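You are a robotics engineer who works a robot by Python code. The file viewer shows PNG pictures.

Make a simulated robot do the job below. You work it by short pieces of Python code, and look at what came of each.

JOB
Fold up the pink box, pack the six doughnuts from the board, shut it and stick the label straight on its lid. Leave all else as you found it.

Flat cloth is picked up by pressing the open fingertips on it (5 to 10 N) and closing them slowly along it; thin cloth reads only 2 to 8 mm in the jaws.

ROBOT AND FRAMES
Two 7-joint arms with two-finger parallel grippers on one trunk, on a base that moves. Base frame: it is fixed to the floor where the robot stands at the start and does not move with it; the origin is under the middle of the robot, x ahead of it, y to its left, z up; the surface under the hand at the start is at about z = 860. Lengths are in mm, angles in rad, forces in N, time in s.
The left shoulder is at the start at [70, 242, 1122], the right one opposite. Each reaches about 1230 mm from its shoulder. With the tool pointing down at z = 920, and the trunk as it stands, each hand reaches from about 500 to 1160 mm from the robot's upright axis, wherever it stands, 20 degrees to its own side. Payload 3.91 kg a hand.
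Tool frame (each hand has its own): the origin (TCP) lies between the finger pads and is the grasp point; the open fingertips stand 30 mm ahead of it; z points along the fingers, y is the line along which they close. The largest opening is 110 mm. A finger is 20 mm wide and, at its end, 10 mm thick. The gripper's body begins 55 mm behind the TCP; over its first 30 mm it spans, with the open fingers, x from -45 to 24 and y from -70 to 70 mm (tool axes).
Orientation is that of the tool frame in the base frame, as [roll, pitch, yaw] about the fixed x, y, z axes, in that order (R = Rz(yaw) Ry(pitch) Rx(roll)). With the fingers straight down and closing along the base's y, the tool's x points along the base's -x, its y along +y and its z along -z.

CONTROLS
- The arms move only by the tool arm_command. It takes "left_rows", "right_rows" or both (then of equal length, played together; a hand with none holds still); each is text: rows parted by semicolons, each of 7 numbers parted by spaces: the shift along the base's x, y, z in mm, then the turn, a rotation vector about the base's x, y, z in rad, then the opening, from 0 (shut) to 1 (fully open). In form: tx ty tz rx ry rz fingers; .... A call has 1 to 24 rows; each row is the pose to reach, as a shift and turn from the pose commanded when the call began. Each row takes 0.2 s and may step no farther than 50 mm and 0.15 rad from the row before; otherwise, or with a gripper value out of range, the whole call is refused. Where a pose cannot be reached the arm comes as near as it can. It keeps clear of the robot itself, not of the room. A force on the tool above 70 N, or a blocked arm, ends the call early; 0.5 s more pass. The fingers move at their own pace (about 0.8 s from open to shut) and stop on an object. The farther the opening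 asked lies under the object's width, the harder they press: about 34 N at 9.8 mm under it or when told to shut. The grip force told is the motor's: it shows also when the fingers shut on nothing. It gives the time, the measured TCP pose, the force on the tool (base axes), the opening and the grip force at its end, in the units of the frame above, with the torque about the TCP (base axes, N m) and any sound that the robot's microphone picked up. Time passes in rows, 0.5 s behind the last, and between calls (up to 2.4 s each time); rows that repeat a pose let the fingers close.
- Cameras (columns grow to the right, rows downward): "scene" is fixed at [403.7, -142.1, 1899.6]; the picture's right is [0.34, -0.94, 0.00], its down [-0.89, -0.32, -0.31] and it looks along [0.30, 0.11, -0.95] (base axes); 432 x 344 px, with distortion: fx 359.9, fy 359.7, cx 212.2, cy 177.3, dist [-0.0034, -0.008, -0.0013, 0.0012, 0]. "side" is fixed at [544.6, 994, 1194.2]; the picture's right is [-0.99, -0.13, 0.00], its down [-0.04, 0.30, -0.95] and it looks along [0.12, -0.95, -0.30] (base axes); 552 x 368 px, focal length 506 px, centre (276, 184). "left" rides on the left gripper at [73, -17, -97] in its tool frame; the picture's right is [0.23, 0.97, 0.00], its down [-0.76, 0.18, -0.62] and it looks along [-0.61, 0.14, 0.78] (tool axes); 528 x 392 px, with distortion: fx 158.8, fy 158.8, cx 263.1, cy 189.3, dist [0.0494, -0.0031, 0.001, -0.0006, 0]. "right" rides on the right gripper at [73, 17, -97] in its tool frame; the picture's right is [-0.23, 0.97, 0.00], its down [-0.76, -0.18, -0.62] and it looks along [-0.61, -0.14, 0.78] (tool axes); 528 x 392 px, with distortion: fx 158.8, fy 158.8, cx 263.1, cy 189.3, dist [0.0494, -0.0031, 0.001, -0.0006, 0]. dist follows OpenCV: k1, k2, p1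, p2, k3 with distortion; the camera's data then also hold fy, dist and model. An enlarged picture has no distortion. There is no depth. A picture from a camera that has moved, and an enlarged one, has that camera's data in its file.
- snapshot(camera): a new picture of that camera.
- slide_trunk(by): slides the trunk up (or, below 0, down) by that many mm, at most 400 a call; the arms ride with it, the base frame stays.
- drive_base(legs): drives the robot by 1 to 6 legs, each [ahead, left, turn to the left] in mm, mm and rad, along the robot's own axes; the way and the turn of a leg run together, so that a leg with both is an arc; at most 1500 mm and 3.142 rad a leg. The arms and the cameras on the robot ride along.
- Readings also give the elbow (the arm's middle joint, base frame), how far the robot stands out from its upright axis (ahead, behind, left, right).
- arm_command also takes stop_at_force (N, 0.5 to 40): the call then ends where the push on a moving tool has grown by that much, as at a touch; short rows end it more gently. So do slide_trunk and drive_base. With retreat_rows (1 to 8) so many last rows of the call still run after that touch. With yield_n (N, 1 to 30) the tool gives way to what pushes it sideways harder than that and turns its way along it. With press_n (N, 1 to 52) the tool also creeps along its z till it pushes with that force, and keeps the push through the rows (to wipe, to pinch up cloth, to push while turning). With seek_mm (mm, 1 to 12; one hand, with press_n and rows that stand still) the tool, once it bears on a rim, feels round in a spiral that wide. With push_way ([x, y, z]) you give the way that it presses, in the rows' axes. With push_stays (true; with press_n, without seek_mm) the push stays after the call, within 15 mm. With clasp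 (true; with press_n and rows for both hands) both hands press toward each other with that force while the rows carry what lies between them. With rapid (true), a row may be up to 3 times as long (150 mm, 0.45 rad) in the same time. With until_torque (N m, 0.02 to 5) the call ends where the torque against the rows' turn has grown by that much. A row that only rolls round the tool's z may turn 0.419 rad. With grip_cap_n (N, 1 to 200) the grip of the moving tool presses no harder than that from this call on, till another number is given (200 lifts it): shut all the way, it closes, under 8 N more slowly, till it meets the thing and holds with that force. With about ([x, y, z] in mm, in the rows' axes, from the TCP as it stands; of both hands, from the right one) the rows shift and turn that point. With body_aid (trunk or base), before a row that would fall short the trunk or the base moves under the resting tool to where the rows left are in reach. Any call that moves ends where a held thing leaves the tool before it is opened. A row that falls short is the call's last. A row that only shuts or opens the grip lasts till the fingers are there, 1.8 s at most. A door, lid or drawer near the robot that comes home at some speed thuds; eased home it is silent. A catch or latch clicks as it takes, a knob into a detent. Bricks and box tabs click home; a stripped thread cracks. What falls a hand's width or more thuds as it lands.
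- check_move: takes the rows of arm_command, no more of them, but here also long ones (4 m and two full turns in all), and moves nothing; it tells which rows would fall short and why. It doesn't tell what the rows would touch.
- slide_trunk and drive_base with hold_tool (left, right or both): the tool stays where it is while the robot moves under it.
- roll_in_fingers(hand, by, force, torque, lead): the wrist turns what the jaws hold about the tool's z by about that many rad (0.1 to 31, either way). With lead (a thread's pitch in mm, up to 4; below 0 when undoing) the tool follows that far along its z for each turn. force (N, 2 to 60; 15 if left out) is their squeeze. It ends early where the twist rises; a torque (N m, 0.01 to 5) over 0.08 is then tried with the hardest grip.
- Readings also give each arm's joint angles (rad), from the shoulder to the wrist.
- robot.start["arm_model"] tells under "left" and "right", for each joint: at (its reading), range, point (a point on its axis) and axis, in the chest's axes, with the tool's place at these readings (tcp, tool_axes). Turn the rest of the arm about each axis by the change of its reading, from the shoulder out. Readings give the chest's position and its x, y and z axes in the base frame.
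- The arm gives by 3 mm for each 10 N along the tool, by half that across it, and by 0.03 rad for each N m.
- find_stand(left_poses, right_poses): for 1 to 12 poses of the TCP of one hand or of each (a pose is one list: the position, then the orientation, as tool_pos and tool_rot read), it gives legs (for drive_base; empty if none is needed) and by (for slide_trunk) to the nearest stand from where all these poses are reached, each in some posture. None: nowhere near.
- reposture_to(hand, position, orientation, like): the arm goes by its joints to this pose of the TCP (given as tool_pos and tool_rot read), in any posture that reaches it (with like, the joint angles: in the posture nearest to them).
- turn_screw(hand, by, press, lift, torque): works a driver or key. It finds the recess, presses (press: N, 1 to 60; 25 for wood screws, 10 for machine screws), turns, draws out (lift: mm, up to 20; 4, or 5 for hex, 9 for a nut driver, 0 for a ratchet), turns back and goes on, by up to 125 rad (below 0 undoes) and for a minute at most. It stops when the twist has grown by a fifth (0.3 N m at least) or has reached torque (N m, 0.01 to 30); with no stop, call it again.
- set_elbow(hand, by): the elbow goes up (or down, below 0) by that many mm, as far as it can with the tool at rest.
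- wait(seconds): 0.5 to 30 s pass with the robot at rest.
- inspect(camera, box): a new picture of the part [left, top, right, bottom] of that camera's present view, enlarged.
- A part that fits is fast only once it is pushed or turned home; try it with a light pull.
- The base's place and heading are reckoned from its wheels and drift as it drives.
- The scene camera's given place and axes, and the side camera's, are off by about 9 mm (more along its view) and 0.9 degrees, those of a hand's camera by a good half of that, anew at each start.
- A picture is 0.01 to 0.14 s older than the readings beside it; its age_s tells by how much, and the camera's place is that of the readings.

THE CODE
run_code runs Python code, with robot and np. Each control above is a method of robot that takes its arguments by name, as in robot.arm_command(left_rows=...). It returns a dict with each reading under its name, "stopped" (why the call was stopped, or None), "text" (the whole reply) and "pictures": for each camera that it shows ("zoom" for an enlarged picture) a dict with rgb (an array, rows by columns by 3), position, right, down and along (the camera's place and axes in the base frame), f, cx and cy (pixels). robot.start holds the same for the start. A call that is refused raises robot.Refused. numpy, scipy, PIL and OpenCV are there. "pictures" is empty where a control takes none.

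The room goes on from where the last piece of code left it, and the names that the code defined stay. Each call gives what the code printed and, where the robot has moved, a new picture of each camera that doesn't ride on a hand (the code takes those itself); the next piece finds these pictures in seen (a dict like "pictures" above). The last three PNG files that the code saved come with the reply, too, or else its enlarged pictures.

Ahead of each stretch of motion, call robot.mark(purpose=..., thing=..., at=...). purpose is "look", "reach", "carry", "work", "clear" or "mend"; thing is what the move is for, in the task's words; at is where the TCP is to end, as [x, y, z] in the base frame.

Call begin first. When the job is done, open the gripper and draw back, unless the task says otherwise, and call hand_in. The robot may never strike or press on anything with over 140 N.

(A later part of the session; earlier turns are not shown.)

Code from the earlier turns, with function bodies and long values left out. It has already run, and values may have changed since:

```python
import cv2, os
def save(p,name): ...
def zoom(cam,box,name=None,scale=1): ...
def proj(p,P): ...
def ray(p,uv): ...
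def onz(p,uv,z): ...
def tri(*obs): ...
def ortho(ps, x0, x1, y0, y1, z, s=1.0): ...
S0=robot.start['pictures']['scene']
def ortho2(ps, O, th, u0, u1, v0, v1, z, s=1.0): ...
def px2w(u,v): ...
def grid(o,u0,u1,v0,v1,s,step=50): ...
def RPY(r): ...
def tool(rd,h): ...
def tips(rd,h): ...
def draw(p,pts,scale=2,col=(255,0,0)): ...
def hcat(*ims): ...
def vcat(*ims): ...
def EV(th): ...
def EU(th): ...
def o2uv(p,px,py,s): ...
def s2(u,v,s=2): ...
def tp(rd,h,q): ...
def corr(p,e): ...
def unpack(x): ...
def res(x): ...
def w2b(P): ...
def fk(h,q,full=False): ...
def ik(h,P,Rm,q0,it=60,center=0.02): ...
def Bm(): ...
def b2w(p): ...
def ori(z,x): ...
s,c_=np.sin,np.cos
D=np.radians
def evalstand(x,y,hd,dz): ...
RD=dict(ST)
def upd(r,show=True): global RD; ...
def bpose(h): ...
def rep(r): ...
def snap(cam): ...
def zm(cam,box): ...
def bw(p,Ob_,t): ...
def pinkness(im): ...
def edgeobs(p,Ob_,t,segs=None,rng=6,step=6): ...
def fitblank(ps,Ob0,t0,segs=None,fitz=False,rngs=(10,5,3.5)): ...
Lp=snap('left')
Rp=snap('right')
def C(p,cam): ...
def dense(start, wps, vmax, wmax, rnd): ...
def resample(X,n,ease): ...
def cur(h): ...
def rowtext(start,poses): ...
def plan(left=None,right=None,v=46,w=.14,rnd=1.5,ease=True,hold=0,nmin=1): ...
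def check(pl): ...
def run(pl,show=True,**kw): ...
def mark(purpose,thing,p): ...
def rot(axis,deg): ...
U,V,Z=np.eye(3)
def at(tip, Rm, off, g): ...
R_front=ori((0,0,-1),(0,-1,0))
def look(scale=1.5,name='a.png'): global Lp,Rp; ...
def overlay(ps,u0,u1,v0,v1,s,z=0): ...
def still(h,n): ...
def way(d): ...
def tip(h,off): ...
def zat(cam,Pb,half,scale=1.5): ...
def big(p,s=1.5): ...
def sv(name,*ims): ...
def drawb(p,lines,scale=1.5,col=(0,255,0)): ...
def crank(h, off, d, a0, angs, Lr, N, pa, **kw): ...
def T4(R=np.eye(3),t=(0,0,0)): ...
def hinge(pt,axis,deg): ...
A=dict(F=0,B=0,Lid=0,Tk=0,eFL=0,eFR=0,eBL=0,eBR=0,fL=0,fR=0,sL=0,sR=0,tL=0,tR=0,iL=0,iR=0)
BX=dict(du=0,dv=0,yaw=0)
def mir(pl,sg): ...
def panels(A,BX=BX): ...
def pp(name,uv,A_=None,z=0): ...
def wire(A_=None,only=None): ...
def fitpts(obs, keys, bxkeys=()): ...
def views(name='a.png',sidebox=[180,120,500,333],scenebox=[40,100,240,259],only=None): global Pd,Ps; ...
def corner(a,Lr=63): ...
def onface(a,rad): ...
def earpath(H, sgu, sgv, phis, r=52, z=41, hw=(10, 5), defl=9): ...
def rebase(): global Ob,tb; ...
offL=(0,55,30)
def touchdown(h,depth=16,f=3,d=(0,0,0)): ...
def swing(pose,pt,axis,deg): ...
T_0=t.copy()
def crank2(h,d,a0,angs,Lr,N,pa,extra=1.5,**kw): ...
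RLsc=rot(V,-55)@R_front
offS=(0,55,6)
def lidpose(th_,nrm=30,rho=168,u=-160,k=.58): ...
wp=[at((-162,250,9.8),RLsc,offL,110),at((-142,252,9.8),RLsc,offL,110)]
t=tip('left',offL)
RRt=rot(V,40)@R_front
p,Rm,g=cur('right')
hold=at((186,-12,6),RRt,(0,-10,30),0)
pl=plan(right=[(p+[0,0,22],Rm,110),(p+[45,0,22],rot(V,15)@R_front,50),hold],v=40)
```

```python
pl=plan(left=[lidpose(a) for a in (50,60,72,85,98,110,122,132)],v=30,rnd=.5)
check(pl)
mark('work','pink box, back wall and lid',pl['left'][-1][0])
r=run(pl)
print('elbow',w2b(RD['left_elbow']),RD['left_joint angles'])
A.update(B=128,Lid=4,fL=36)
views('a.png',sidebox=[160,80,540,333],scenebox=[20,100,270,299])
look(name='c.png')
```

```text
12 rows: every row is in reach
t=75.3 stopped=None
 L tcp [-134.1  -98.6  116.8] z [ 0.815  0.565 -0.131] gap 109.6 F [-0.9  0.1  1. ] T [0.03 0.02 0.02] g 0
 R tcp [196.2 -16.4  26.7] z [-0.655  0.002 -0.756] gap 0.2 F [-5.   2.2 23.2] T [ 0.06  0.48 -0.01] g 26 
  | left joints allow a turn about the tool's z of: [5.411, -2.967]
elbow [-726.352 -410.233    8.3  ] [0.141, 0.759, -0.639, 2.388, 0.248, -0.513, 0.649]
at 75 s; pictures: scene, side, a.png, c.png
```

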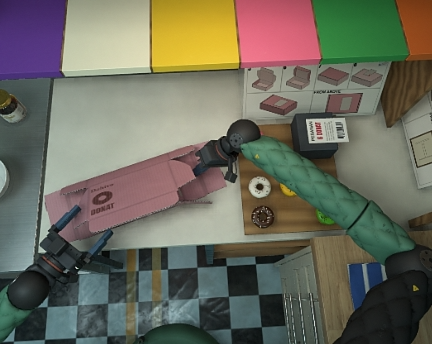

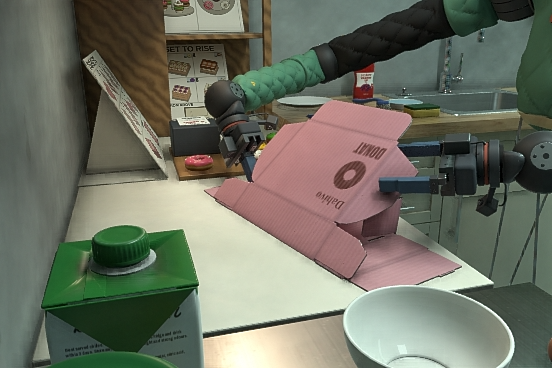

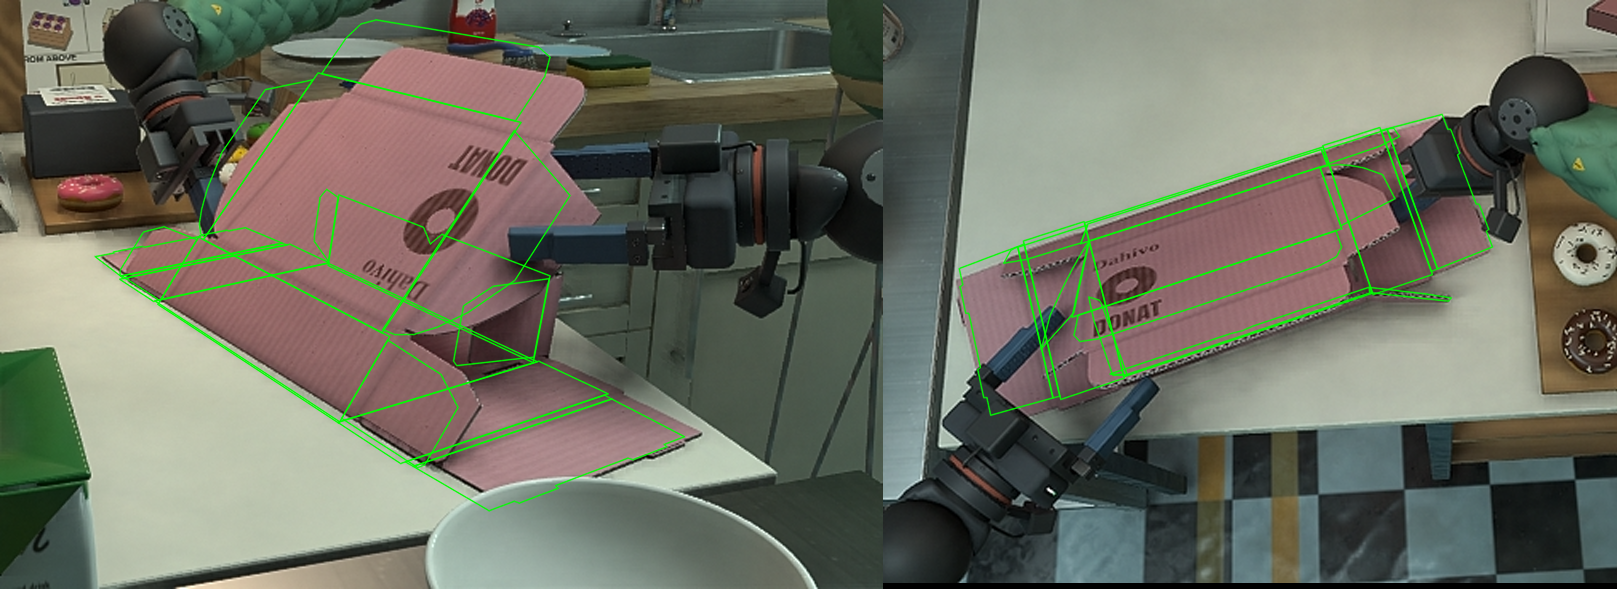

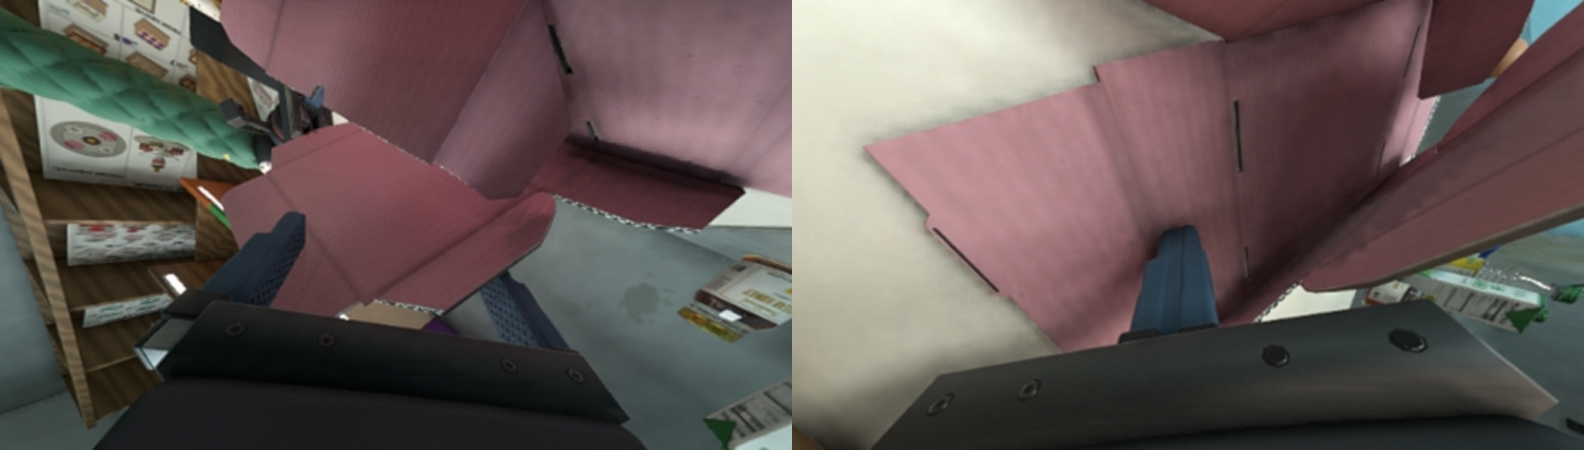

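```python
fitpts([(Pd,(104,258),1.6,'iR',(258.6,78.1)),(Pd,(701,435),1.6,'iL',(-258.6,-78.1)),(Pd,(481,402),1.6,'eBL',(-204.6,129)),(Pd,(556,150),1.6,'Lid',(-117.6,312)),
(Pd,(600,217),1.6,'fL',(-170.6,285.3)),(Pd,(627,393),1.6,'sL',(-191.3,-85.5)),(Ps,(957-883,283),1.7,'iL',(-258.6,78.1)),(Ps,(1001-883,274),1.7,'eBL',(-204.6,129)),(Ps,(1490-883,254),1.7,'iR',(258.6,-78.1)),(Ps,(1401-883,230),1.7,'fR',(170.6,285.3))],['B','Lid','fL'],['du','dv','yaw'])
sv('a.png',drawb(Pd,wire(),1.6),drawb(Ps,wire(),1.7))
```

```text
{'B': np.float64(126.2), 'Lid': np.float64(16.7), 'fL': np.float64(25.0)} {'du': np.float64(-4.55), 'dv': np.float64(-10.13), 'yaw': np.float64(0.74)} [ 0.1 -1.   1.7 -1.4 -1.1  1.3  0.6 -0.2 -0.4 -0.  -1.1 -1.5 -0.7 -0.6 -0.6  0.6  0.6 -0.2 -0.6  0.2]
at 75 s; pictures: a.png
```

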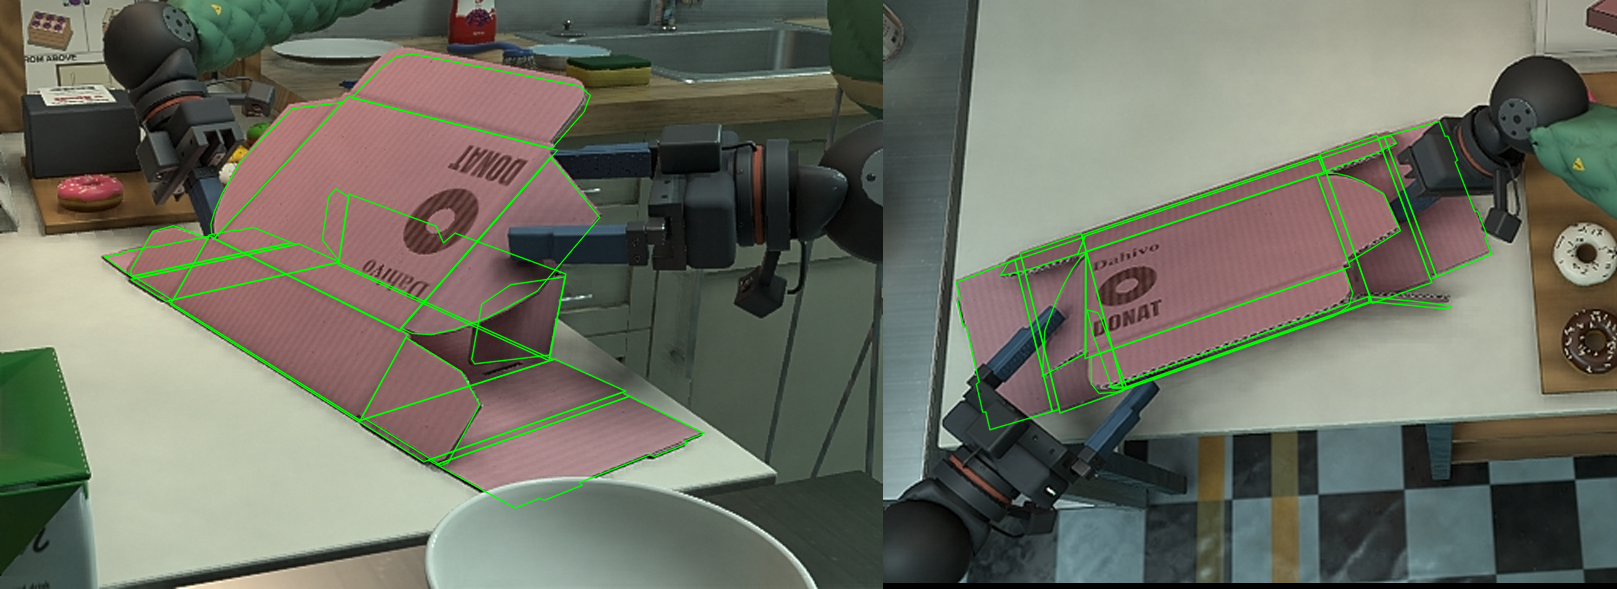

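```python
wp=[at((-163,-66,93),rot(U,80)@RLsc,offS,110),at((-163,-83,80),rot(U,83)@RLsc,offS,110)]
pl=plan(left=wp,v=10,rnd=.5,hold=1)
check(pl)
mark('work','pink box, back wall and lid',pl['left'][-1][0])
r=run(pl)
A.update(B=140,Lid=16,fL=28)
views('a.png',sidebox=[160,80,540,333],scenebox=[20,100,270,299])
look(name='c.png')
```

```text
7 rows: every row is in reach
t=77.0 stopped=None
 L tcp [-134.8 -129.8   87.2] z [ 0.821  0.567 -0.066] gap 109.6 F [0.4 2.5 2.1] T [0.13 0.01 0.05] g 0
 R tcp [197.  -15.8  27.4] z [-0.652 -0.001 -0.758] gap 0.2 F [-2.4 -0.7 21.5] T [-0.01  0.35  0.03] g 26 
  | left joints allow a turn about the tool's z of: [5.236, -3.142]
at 77 s; pictures: scene, side, a.png, c.png
```

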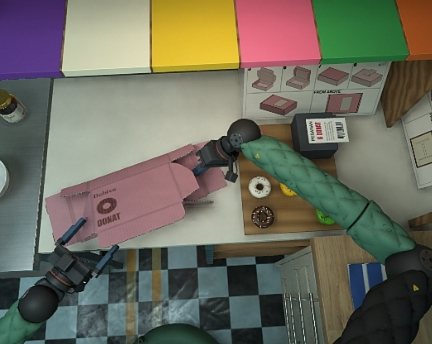

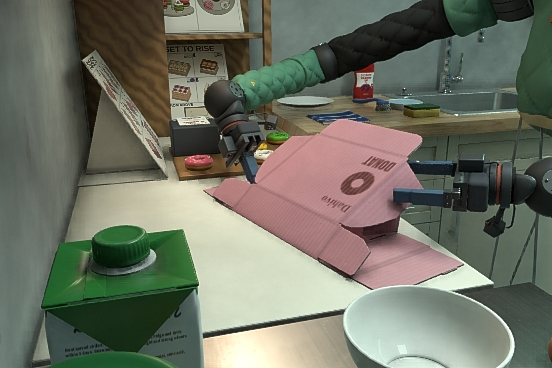

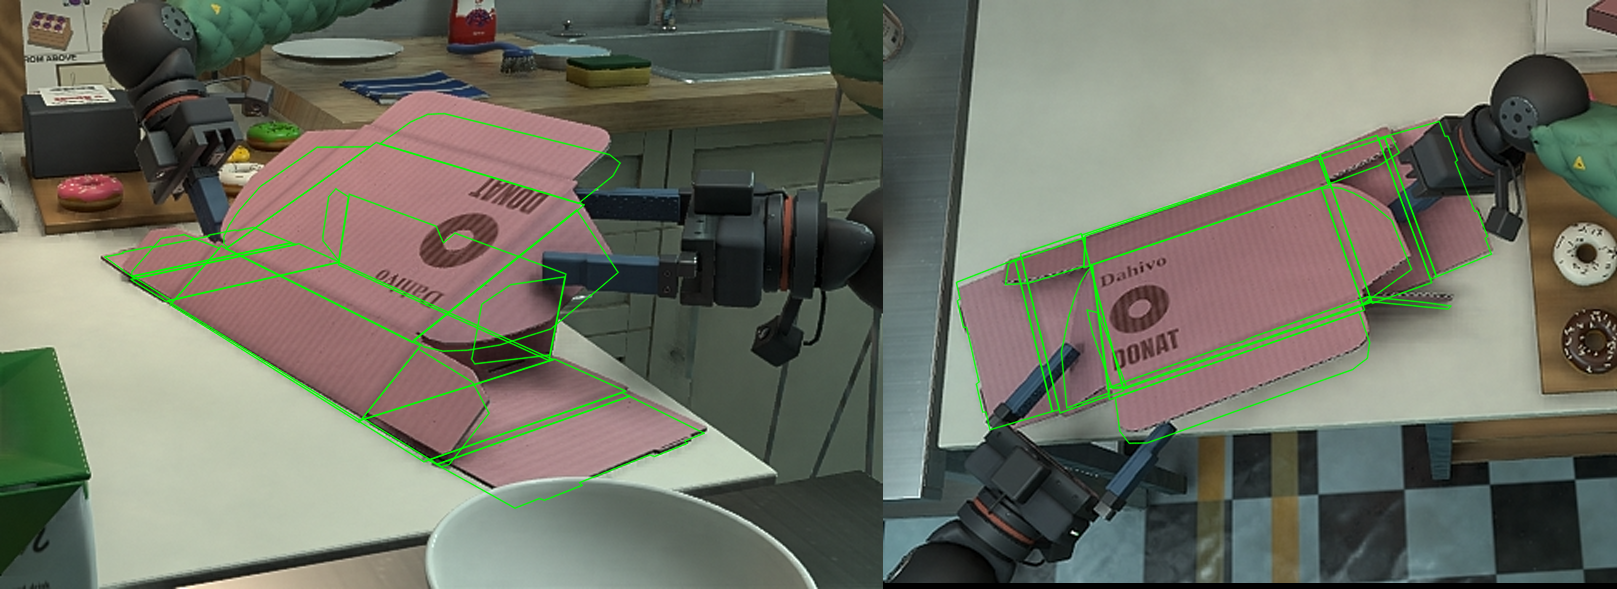

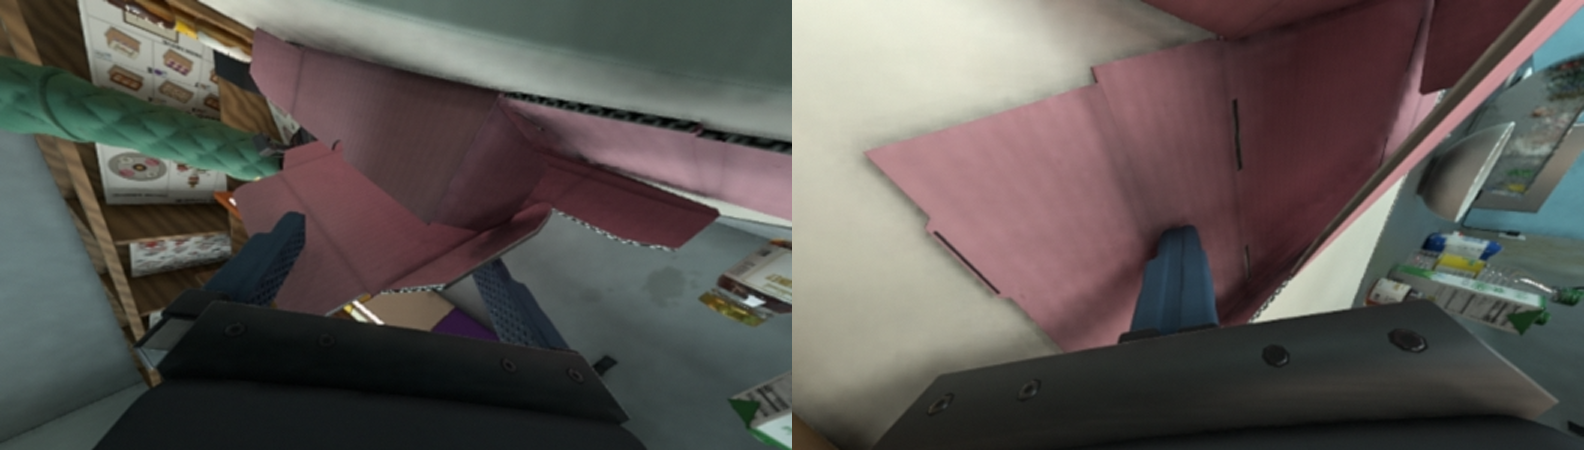

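```python
def sh(pose,d,g=None): return (pose[0]+np.array(d,float),pose[1],pose[2] if g is None else g)
dB=(-4,-11,0)
Re0=rot(V,-42)@R_front
wp=[at((-163,-64,98),rot(U,79)@RLsc,offS,110)]+[sh(lidpose(a,k=.55),dB) for a in (122,108,94,80,70)]
q=sh(lidpose(68,k=.5),dB)
wp+=[sh(q,(-60,0,0)),((-245,q[0][1]+20,q[0][2]-25),rot(U,22)@rot(V,-50)@R_front,50),((-232,125,105),rot(U,5)@Re0,0),at((-188,122,52),Re0,(0,0,30),0)]
pl=plan(left=wp,v=36,rnd=.8)
check(pl)
mark('reach','pink box, back left ear',pl['left'][-1][0])
r=run(pl)
print('elbow',w2b(RD['left_elbow']),RD['left_joint angles'])
A.update(B=74,Lid=6,fL=24)
views('a.png',sidebox=[120,40,540,320],scenebox=[20,70,270,269])
look(name='c.png')
```

```text
16 rows: every row is in reach
t=80.8 stopped=None
 L tcp [-208.6  119.    70.5] z [ 0.673 -0.005 -0.739] gap 0.0 F [-0.7  0.9  1. ] T [0.01 0.01 0.02] g 26
 R tcp [197.  -15.7  27.4] z [-0.651 -0.    -0.759] gap 0.2 F [-1.7 -0.  20.9] T [-0.01  0.28  0.04] g 26 
  | left joints allow a turn about the tool's z of: [3.84, -2.094]
elbow [-707.83  -213.959  132.6  ] [0.731, 0.803, -0.785, 1.799, 1.515, -1.196, 0.871]
at 81 s; pictures: scene, side, a.png, c.png
```

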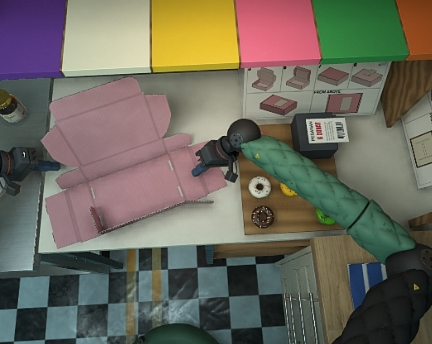

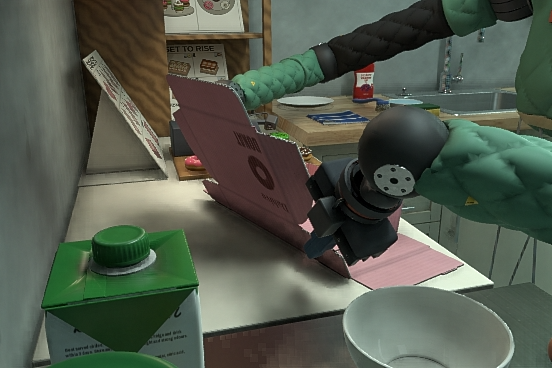

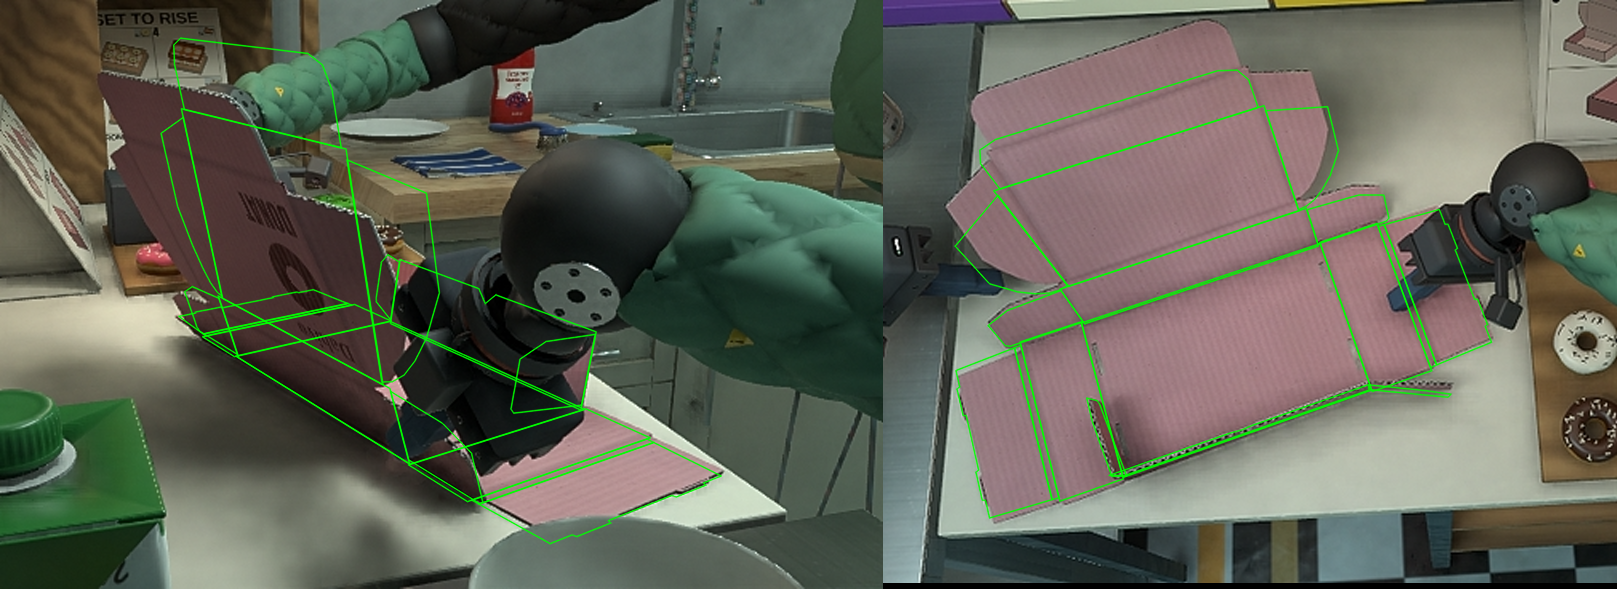

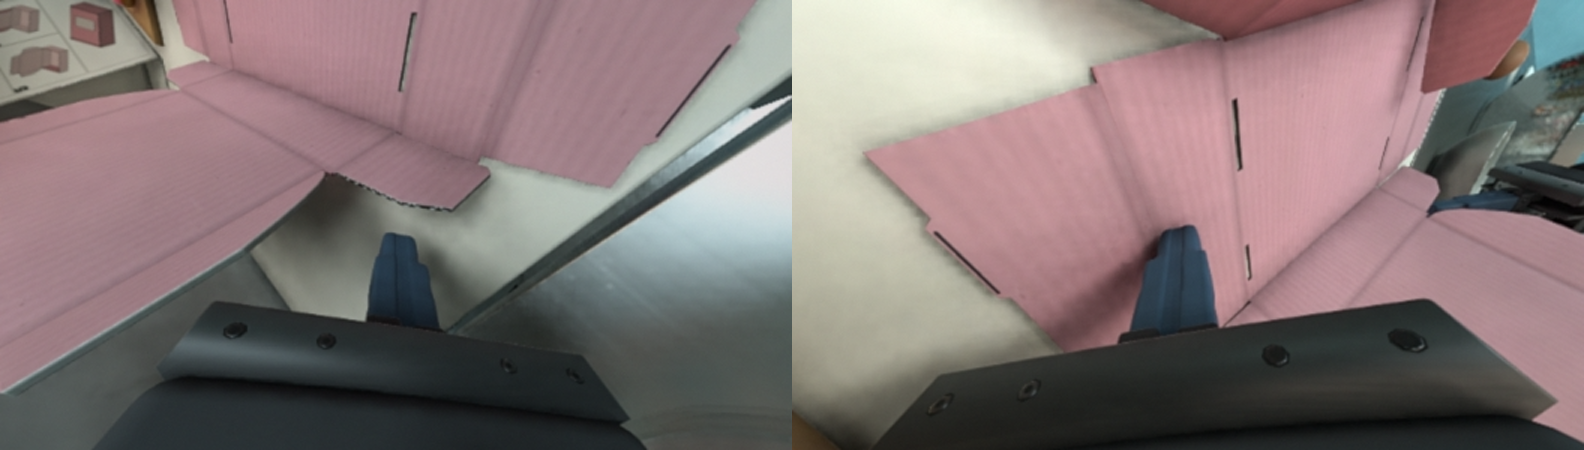

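```python
fitpts([(Pd,(724,471),1.6,'iL',(-258.6,-78.1)),(Pd,(289,193),1.6,'Lid',(-117.6,312)),(Pd,(372,216),1.6,'fL',(-170.6,285.3)),(Pd,(111,152),1.6,'fR',(170.6,285.3)),
(Ps,(957-883,372),1.7,'iL',(-258.6,78.1)),(Ps,(994-883,522),1.7,'iL',(-258.6,-78.1)),(Ps,(1491-883,341),1.7,'iR',(258.6,-78.1)),(Ps,(1310-883,71),1.7,'fR',(170.6,285.3)),(Ps,(947-883,206),1.7,'fL',(-170.6,285.3)),
(Ps,(1246-883,68),1.7,'Lid',(117.6,312)),(Ps,(1383-883,186),1.7,'eBR',(204.6,129)),(Ps,(990-883,324),1.7,'eBL',(-204.6,129)),
(Lp,(452,209),1.5,'eBL',(-204.6,129)),(Lp,(611,187),1.5,'iL',(-258.6,78.1)),(Lp,(331,172),1.5,'B',(-125.5,147))],['B','Lid','fL','fR','eBL','eBR'],['du','dv','yaw'])
sv('a.png',drawb(Pd,wire(),1.6),drawb(Ps,wire(),1.7))
sv('b.png',drawb(Lp,wire(),1.5),drawb(Rp,wire(),1.5))
```

```text
{'B': np.float64(66.5), 'Lid': np.float64(-1.8), 'fL': np.float64(22.2), 'fR': np.float64(-1.1), 'eBL': np.float64(-1.7), 'eBR': np.float64(-2.4)} {'du': np.float64(-1.31), 'dv': np.float64(-12.4), 'yaw': np.float64(1.83)} [-1.3 -0.6 -4.2 -6.5 -1.2  0.3  0.2  1.9  1.   2.3  0.9  0.5  2.  -1.8  2.1  1.   1.3  1.3  2.2 -0.5 -1.   0.5 -0.2 -0.   1.9  0.3  3.1  2.4  1.4 -0.7]
at 81 s; pictures: a.png, b.png
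```

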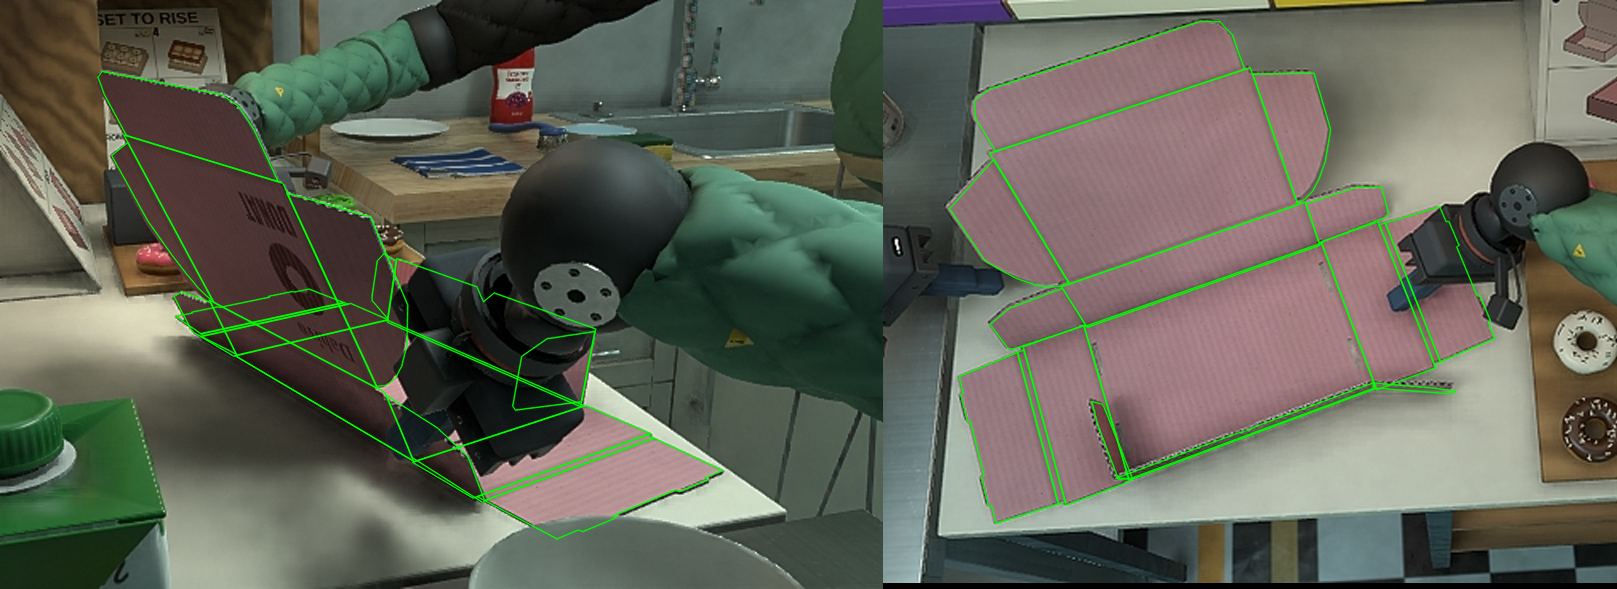

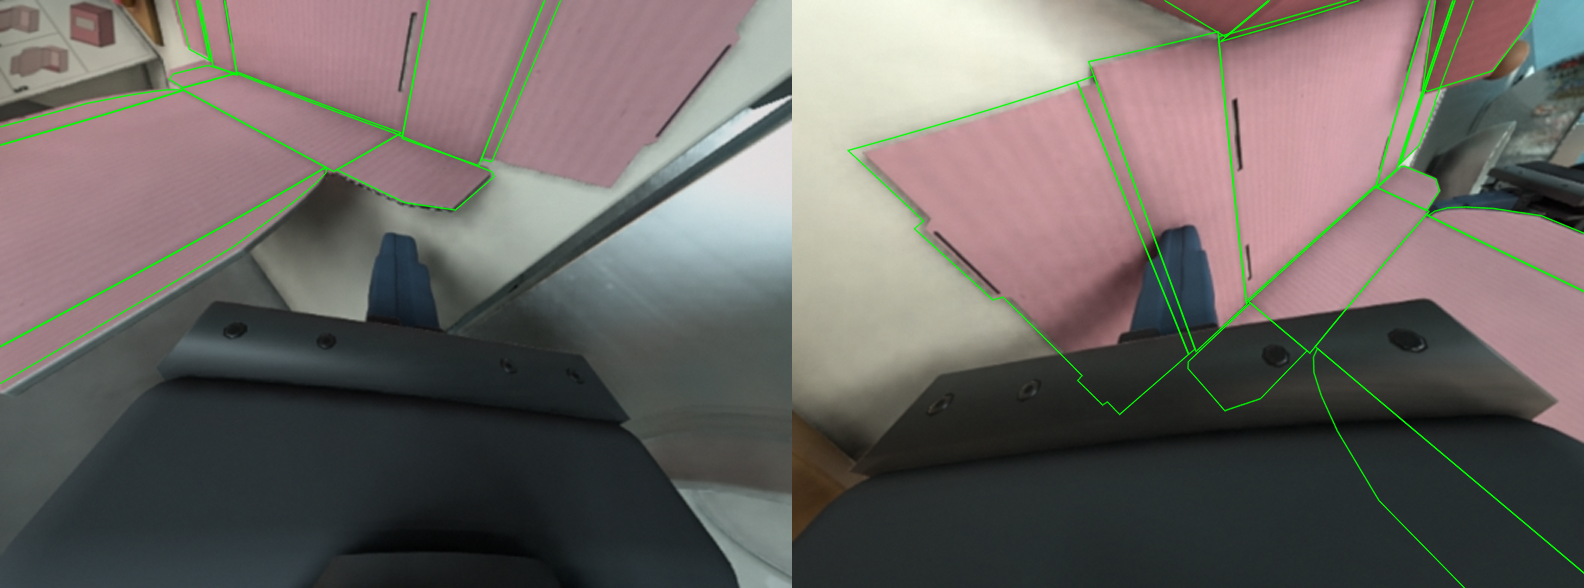

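```python
BX.update(du=-2.5,dv=-12.3,yaw=1.6); rebase(); A.update(eBL=0,eBR=0,fR=0,eFR=-22)
from matplotlib.path import Path as MPath
```

```text
Traceback (most recent call last):
  File "code43", line 2, in <module>
    from matplotlib.path import Path as MPath
ModuleNotFoundError: No module named 'matplotlib'
at 81 s; pictures: none, as the robot has not moved
```

```python
def inpoly(pts,poly):
    cn=np.array(poly,np.float32).reshape(-1,1,2)
    return np.array([cv2.pointPolygonTest(cn,(float(a),float(b)),True) for a,b in pts])
def fingerpts(g,which=(1,-1),zmin=-50):
    P=[]
    for zt in np.arange(30,zmin,-2.):
        t=10 if zt>9 else 16
        for sg in which:
            for x in(-10,0,10):
                for y in(0,t): P.append((x,sg*(g/2+y),zt))
    return np.array(P)
def boxpts(x0,x1,y0,y1,z0,z1,st=12):
    ax=[np.linspace(a,b,max(2,int(abs(b-a)/st)+1)) for a,b in((x0,x1),(y0,y1),(z0,z1))]
    G=np.stack(np.meshgrid(*ax,indexing='ij'),-1).reshape(-1,3)
    m=np.zeros(len(G),bool)
    for i,a in enumerate(ax): m|=(G[:,i]==a[0])|(G[:,i]==a[-1])
    return G[m]
sph=np.array([[np.cos(a)*np.cos(b),np.sin(a)*np.cos(b),np.sin(b)] for a in np.linspace(0,6.28,16,endpoint=False) for b in np.linspace(-1.4,1.4,9)])
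def bodypts(h,g):
    cy=-17 if h=='left' else 17
    return np.vstack([boxpts(-24,24,-63,63,-105,-55),boxpts(-45,-24,-22,22,-108,-72),boxpts(-12,12,-g/2-17,g/2+17,-62,-36,8)[lambda_filter(g)],boxpts(58,95,cy-17,cy+17,-122,-85),boxpts(-34,34,-34,34,-150,-105),sph*49+[0,0,-190]])
def lambda_filter(g):
    G=boxpts(-12,12,-g/2-17,g/2+17,-62,-36,8); return np.abs(G[:,1])>=g/2
def clearance(h,pose,A_,names,fingers=False):
    p,Rm,g=pose; P=bodypts(h,g)
    if fingers: P=np.vstack([P,fingerpts(g)])
    P=P@Rm.T+p; out={}
    for k,(M,pl) in panels(A_,BX).items():
        if k not in names: continue
        Q=(P-M[:3,3])@M[:3,:3]; dz=np.maximum(abs(Q[:,2]+1.5)-1.5,0)
        m=dz<40
        if not m.any(): continue
        d=np.hypot(np.minimum(inpoly(Q[m,:2],pl),0),dz[m]).min()
        if d<30: out[k]=round(float(d))
    return out
def pushpose(name,uv,A_,Rm,g=0,which=(1,-1),ref=(0,0,30),extra=0,face=-1):
    M,pl=panels(A_,BX)[name]; n=face*M[:3,2]; zf=-3 if face<0 else 0
    p=(M@np.array([uv[0],uv[1],zf,1]))[:3]-Rm@np.array(ref,float)
    Q=((fingerpts(g,which)@Rm.T+p)-M[:3,3])@M[:3,:3]
    m=inpoly(Q[:,:2],pl)>-.5
    d=(face*(zf-Q[m,2])).max()
    return (p+n*(d-extra),Rm,g)
def tilt(dirdeg,ang,R0):
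    # wrist leans toward the horizontal direction dirdeg (0=+u, 90=+v)
    d=np.array([c_(D(dirdeg)),s(D(dirdeg)),0]); return rot(np.cross(Z,d),ang)@R0
wp=[]
for ph,dr,an,b in((0,180,42,32),(20,192,39,31),(40,212,35,29),(60,235,32,27),(80,255,29,26),(100,270,26,25),(120,270,24,25),(140,270,22,25),(156,270,20,25),(168,270,20,25)):
    A_=dict(A,eBL=ph,B=66.5+7*c_(D(ph)))
    q=pushpose('eBL',(-125.5-48,84+b),A_,tilt(dr,an,R_front)); wp.append(q)
    print(ph,np.round(q[0]+q[1]@[0,0,30]),clearance('left',q,A_,['Lid','fL','Tk','B','F','eFL','sL','iL','floor'],True))
pl=plan(left=wp,v=18,w=.1,rnd=.5,hold=1); check(pl)
```

```text
0 [-173.  111.   24.] {'fL': 18, 'sL': 23}
20 [-178.   96.   27.] {'fL': 15, 'sL': 20, 'iL': 24}
40 [-177.   81.   30.] {'sL': 22, 'iL': 26}
60 [-169.   65.   34.] {'sL': 27}
80 [-153.   53.   39.] {}
100 [-132.   49.   42.] {}
120 [-113.   52.   43.] {}
140 [-97.  60.  40.] {}
156 [-86.  70.  35.] {'B': 22}
168 [-81.  80.  30.] {'floor': 27, 'B': 12}
18 rows: every row is in reach
at 81 s; pictures: scene, side
```

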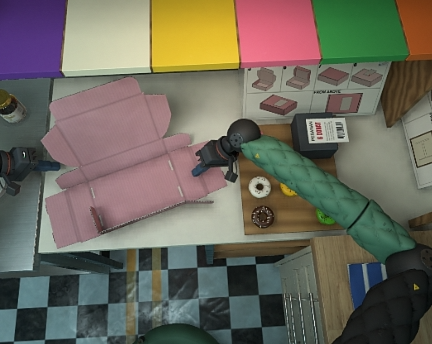

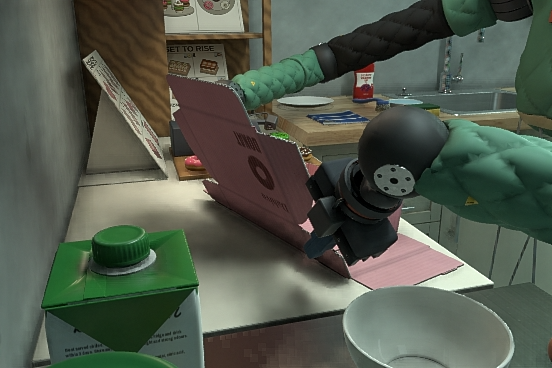

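```python
mark('work','pink box, back left ear',pl['left'][-1][0])
r=run(pl)
A.update(eBL=168,B=60)
views('a.png',sidebox=[120,40,540,320],scenebox=[20,70,270,269])
look(name='c.png')
```

```text
t=85.4 stopped=None
 L tcp [-80.6  72.4  60.9] z [-0.002  0.34  -0.94 ] gap 0.0 F [-0.5 -0.6 -0.5] T [ 0.01 -0.02  0.  ] g 27
 R tcp [199.6  -9.   27.3] z [-0.654  0.019 -0.756] gap 0.2 F [-3.6  0.4 22.6] T [0.06 0.4  0.  ] g 26 
  | left joints allow a turn about the tool's z of: [4.712, -2.094]
at 85 s; pictures: scene, side, a.png, c.png
```

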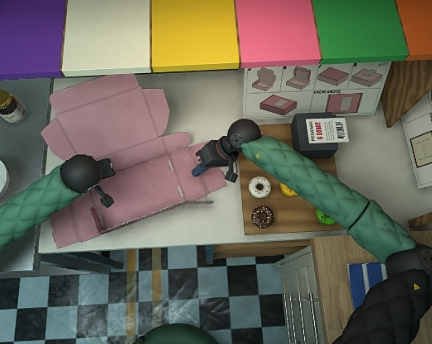

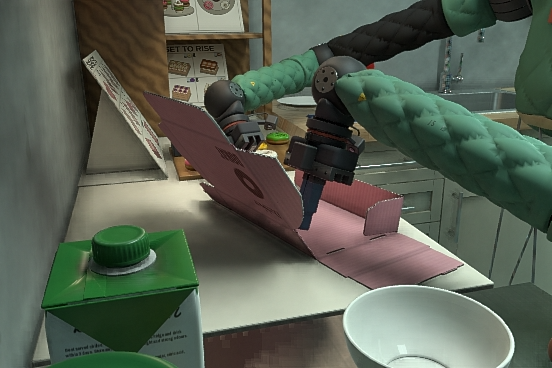

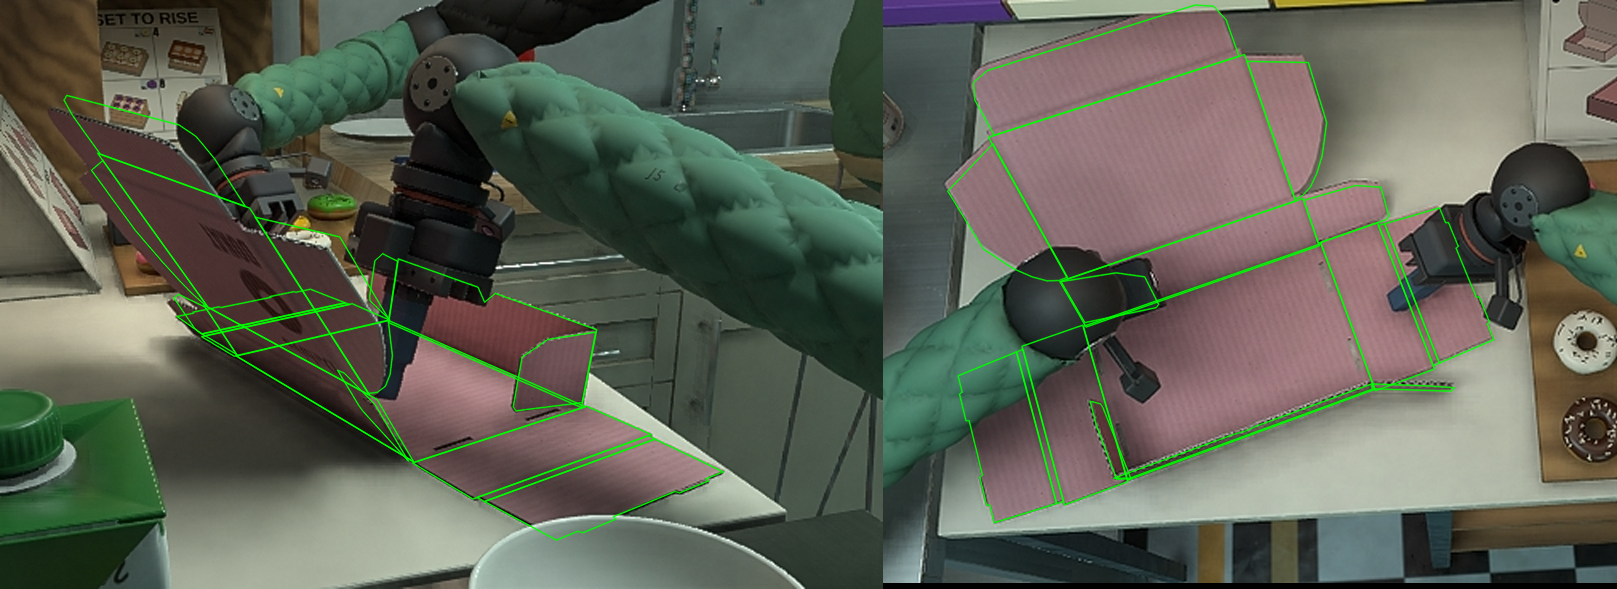

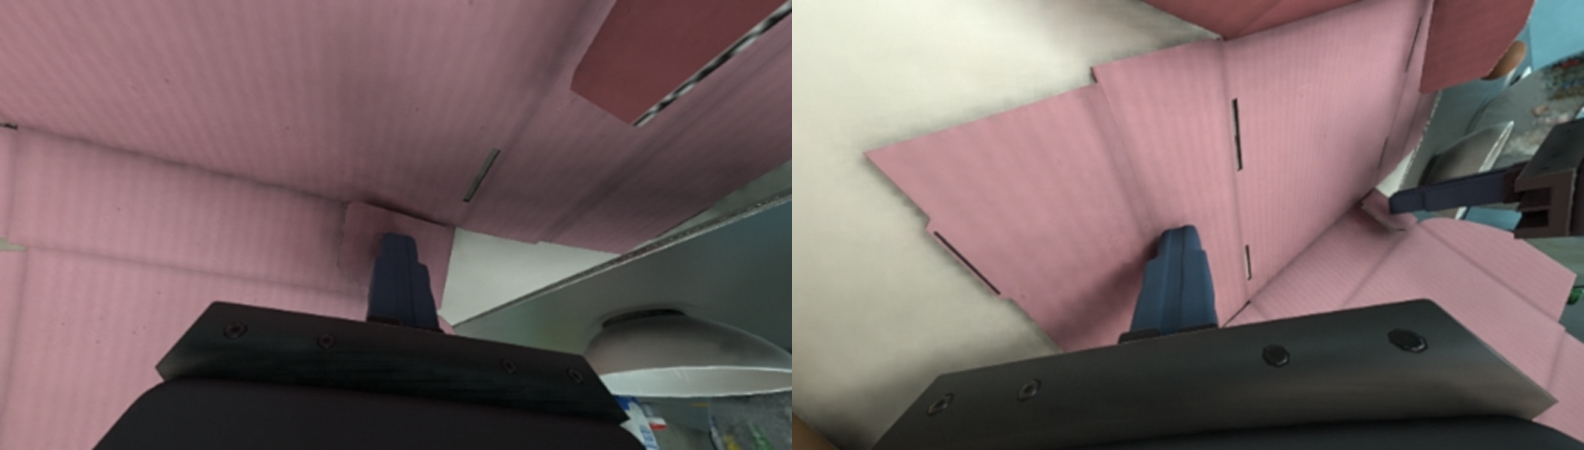

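```python
p,Rm,g=cur('left')
fin=at((-125.5,24,4.2),tilt(270,10,R_front),(0,0,30),0)
st_=swing(fin,(0,84,.2),U,-23)
above=(st_[0]-st_[1][:,2]*58,st_[1],50)
print(above[0],above[0]+above[1]@[0,0,30],clearance('left',above,dict(A,B=66,eBL=87),['Lid','fL','Tk','B','F','eFL','eBL'],True))
r=run(plan(left=[(p+[1,4.5,-1.5],Rm,0)],v=4,hold=1),show=False)
wp2=[wp[-2],wp[-3],wp[-4],sh(wp[-5],(3,0,8)),((-135,42,112),tilt(270,10,R_front),5),above]
pl=plan(left=wp2,v=24,rnd=.6); check(pl)
mark('reach','pink box, back left ear',above[0])
r=run(pl)
A.update(eBL=87,B=66)
views('a.png',sidebox=[120,40,540,320],scenebox=[20,70,270,269])
Lp=snap('left');Rp=snap('right')
sv('b.png',drawb(Lp,wire(),1.5),drawb(Rp,wire(),1.5))
```

```text
[-125.5     50.128  113.07 ] [-125.5     43.38    83.839] {'eBL': 22}
10 rows: every row is in reach
t=88.7 stopped=None
 L tcp [-124.3   49.7  111.1] z [ 0.004 -0.227 -0.974] gap 50.2 F [0.2 0.7 0.5] T [0. 0. 0.] g 0
 R tcp [199.6  -9.   27.3] z [-0.653  0.015 -0.757] gap 0.2 F [-1.8  0.5 21.3] T [ 0.01  0.34 -0.01] g 27 
  | left joints allow a turn about the tool's z of: [4.363, -1.571]
at 89 s; pictures: scene, side, a.png, b.png
```

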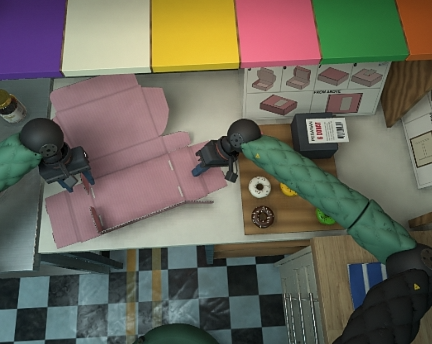

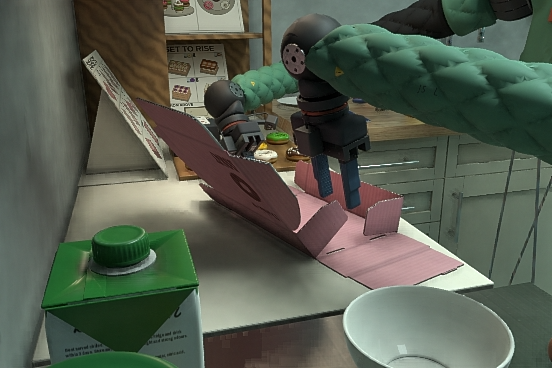

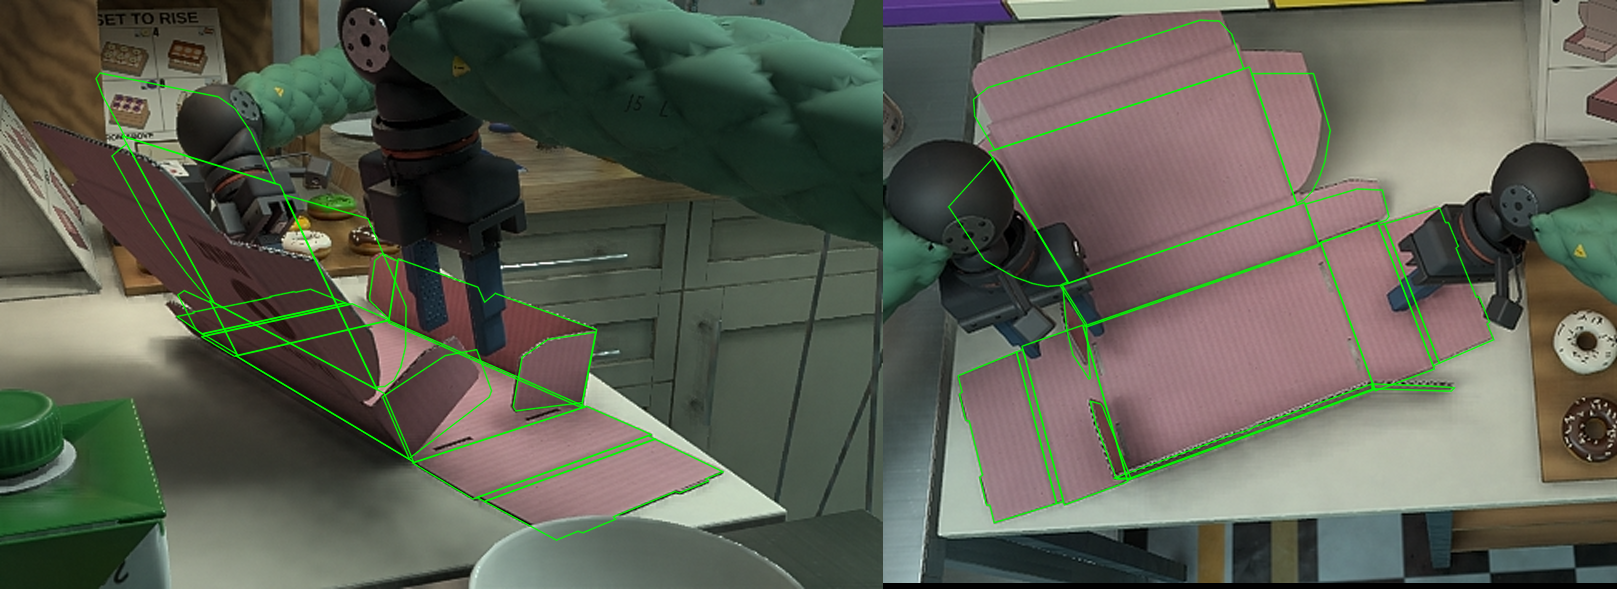

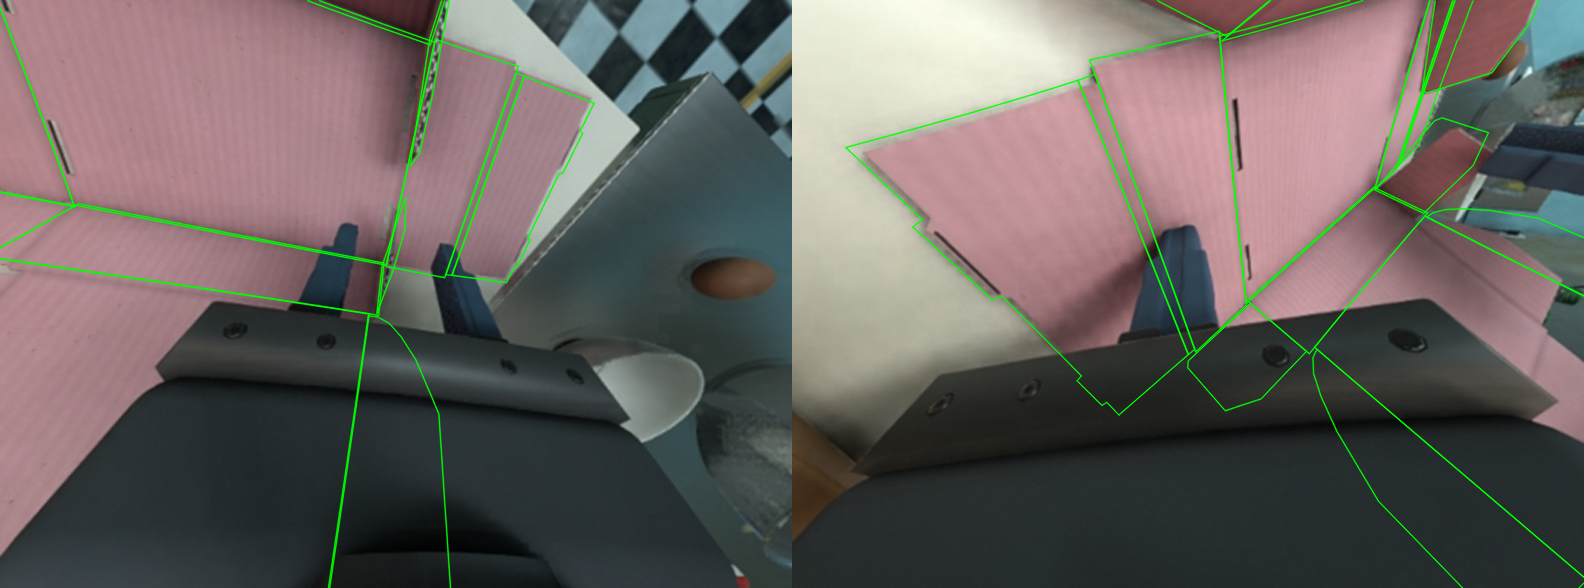

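```python
fitpts([(Pd,(340,257),1.6,'fL',(-170.6,285.3)),(Pd,(232,242),1.6,'Lid',(-117.6,312)),(Ps,(1301-883,54),1.7,'fR',(170.6,285.3)),(Ps,(1379-883,180),1.7,'eBR',(204.6,129)),(Pd,(457,336),1.6,'eBL',(-204.6,129)),(Pd,(481,371),1.6,'eBL',(-204.6,91)),(Pd,(372,403),1.6,'B',(-125.5,147))],['B','Lid','eBL'])
rotang=89-A['B']
st_=swing(fin,(0,84,.2),U,-rotang)
wp3=[(st_[0]-st_[1][:,2]*35,st_[1],40),(st_[0],st_[1],24)]
for q in wp3: print(np.round(q[0]+q[1]@[0,0,30]),clearance('left',q,A,['Lid','fL','Tk','B','F','eFL','eBL','floor'],True))
pl=plan(left=wp3,v=22,rnd=.6); check(pl)
mark('reach','pink box, back left ear',st_[0])
r=run(pl)
p,Rm,g=cur('left')
r=run({'left':[(p,Rm,0)]*2})
Lp=snap('left');Rp=snap('right')
sv('b.png',drawb(Lp,wire(),1.5),drawb(Rp,wire(),1.5))
```

```text
{'B': np.float64(54.3), 'Lid': np.float64(0.3), 'eBL': np.float64(89.3)} {'du': 0, 'dv': 0, 'yaw': 0} [-12.1  -3.3  -1.6 -10.3   2.2   1.1   0.2   2.7  -0.6   2.3  -1.3   2.1  -1.2   1.4]
[-126.   52.   69.] {'eBL': 18, 'fL': 27}
[-126.   37.   38.] {'eBL': 10, 'fL': 21}
5 rows: every row is in reach
t=90.2 stopped=None
 L tcp [-125.1   47.2   66.8] z [-0.002 -0.415 -0.91 ] gap 23.8 F [ 0.7 -0.5 -1. ] T [ 0.01 -0.01  0.03] g 0
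 R tcp [199.6  -9.   27.3] z [-0.654  0.02  -0.757] gap 0.2 F [-2.6  1.2 21.7] T [-0.    0.35 -0.02] g 26 
  | left joints allow a turn about the tool's z of: [4.189, -1.745]
t=91.0 stopped=None
 L tcp [-125.7   47.6   66.6] z [ 0.004 -0.414 -0.91 ] gap 2.4 F [ 4.   0.9 -0.3] T [-0.   -0.29 -0.11] g 34
 R tcp [199.6  -9.   27.3] z [-0.654  0.018 -0.756] gap 0.2 F [-3.8  1.3 22.7] T [-0.02  0.4  -0.01] g 26 
  | left joints allow a turn about the tool's z of: [4.189, -1.745]
at 91 s; pictures: scene, side, b.png
```

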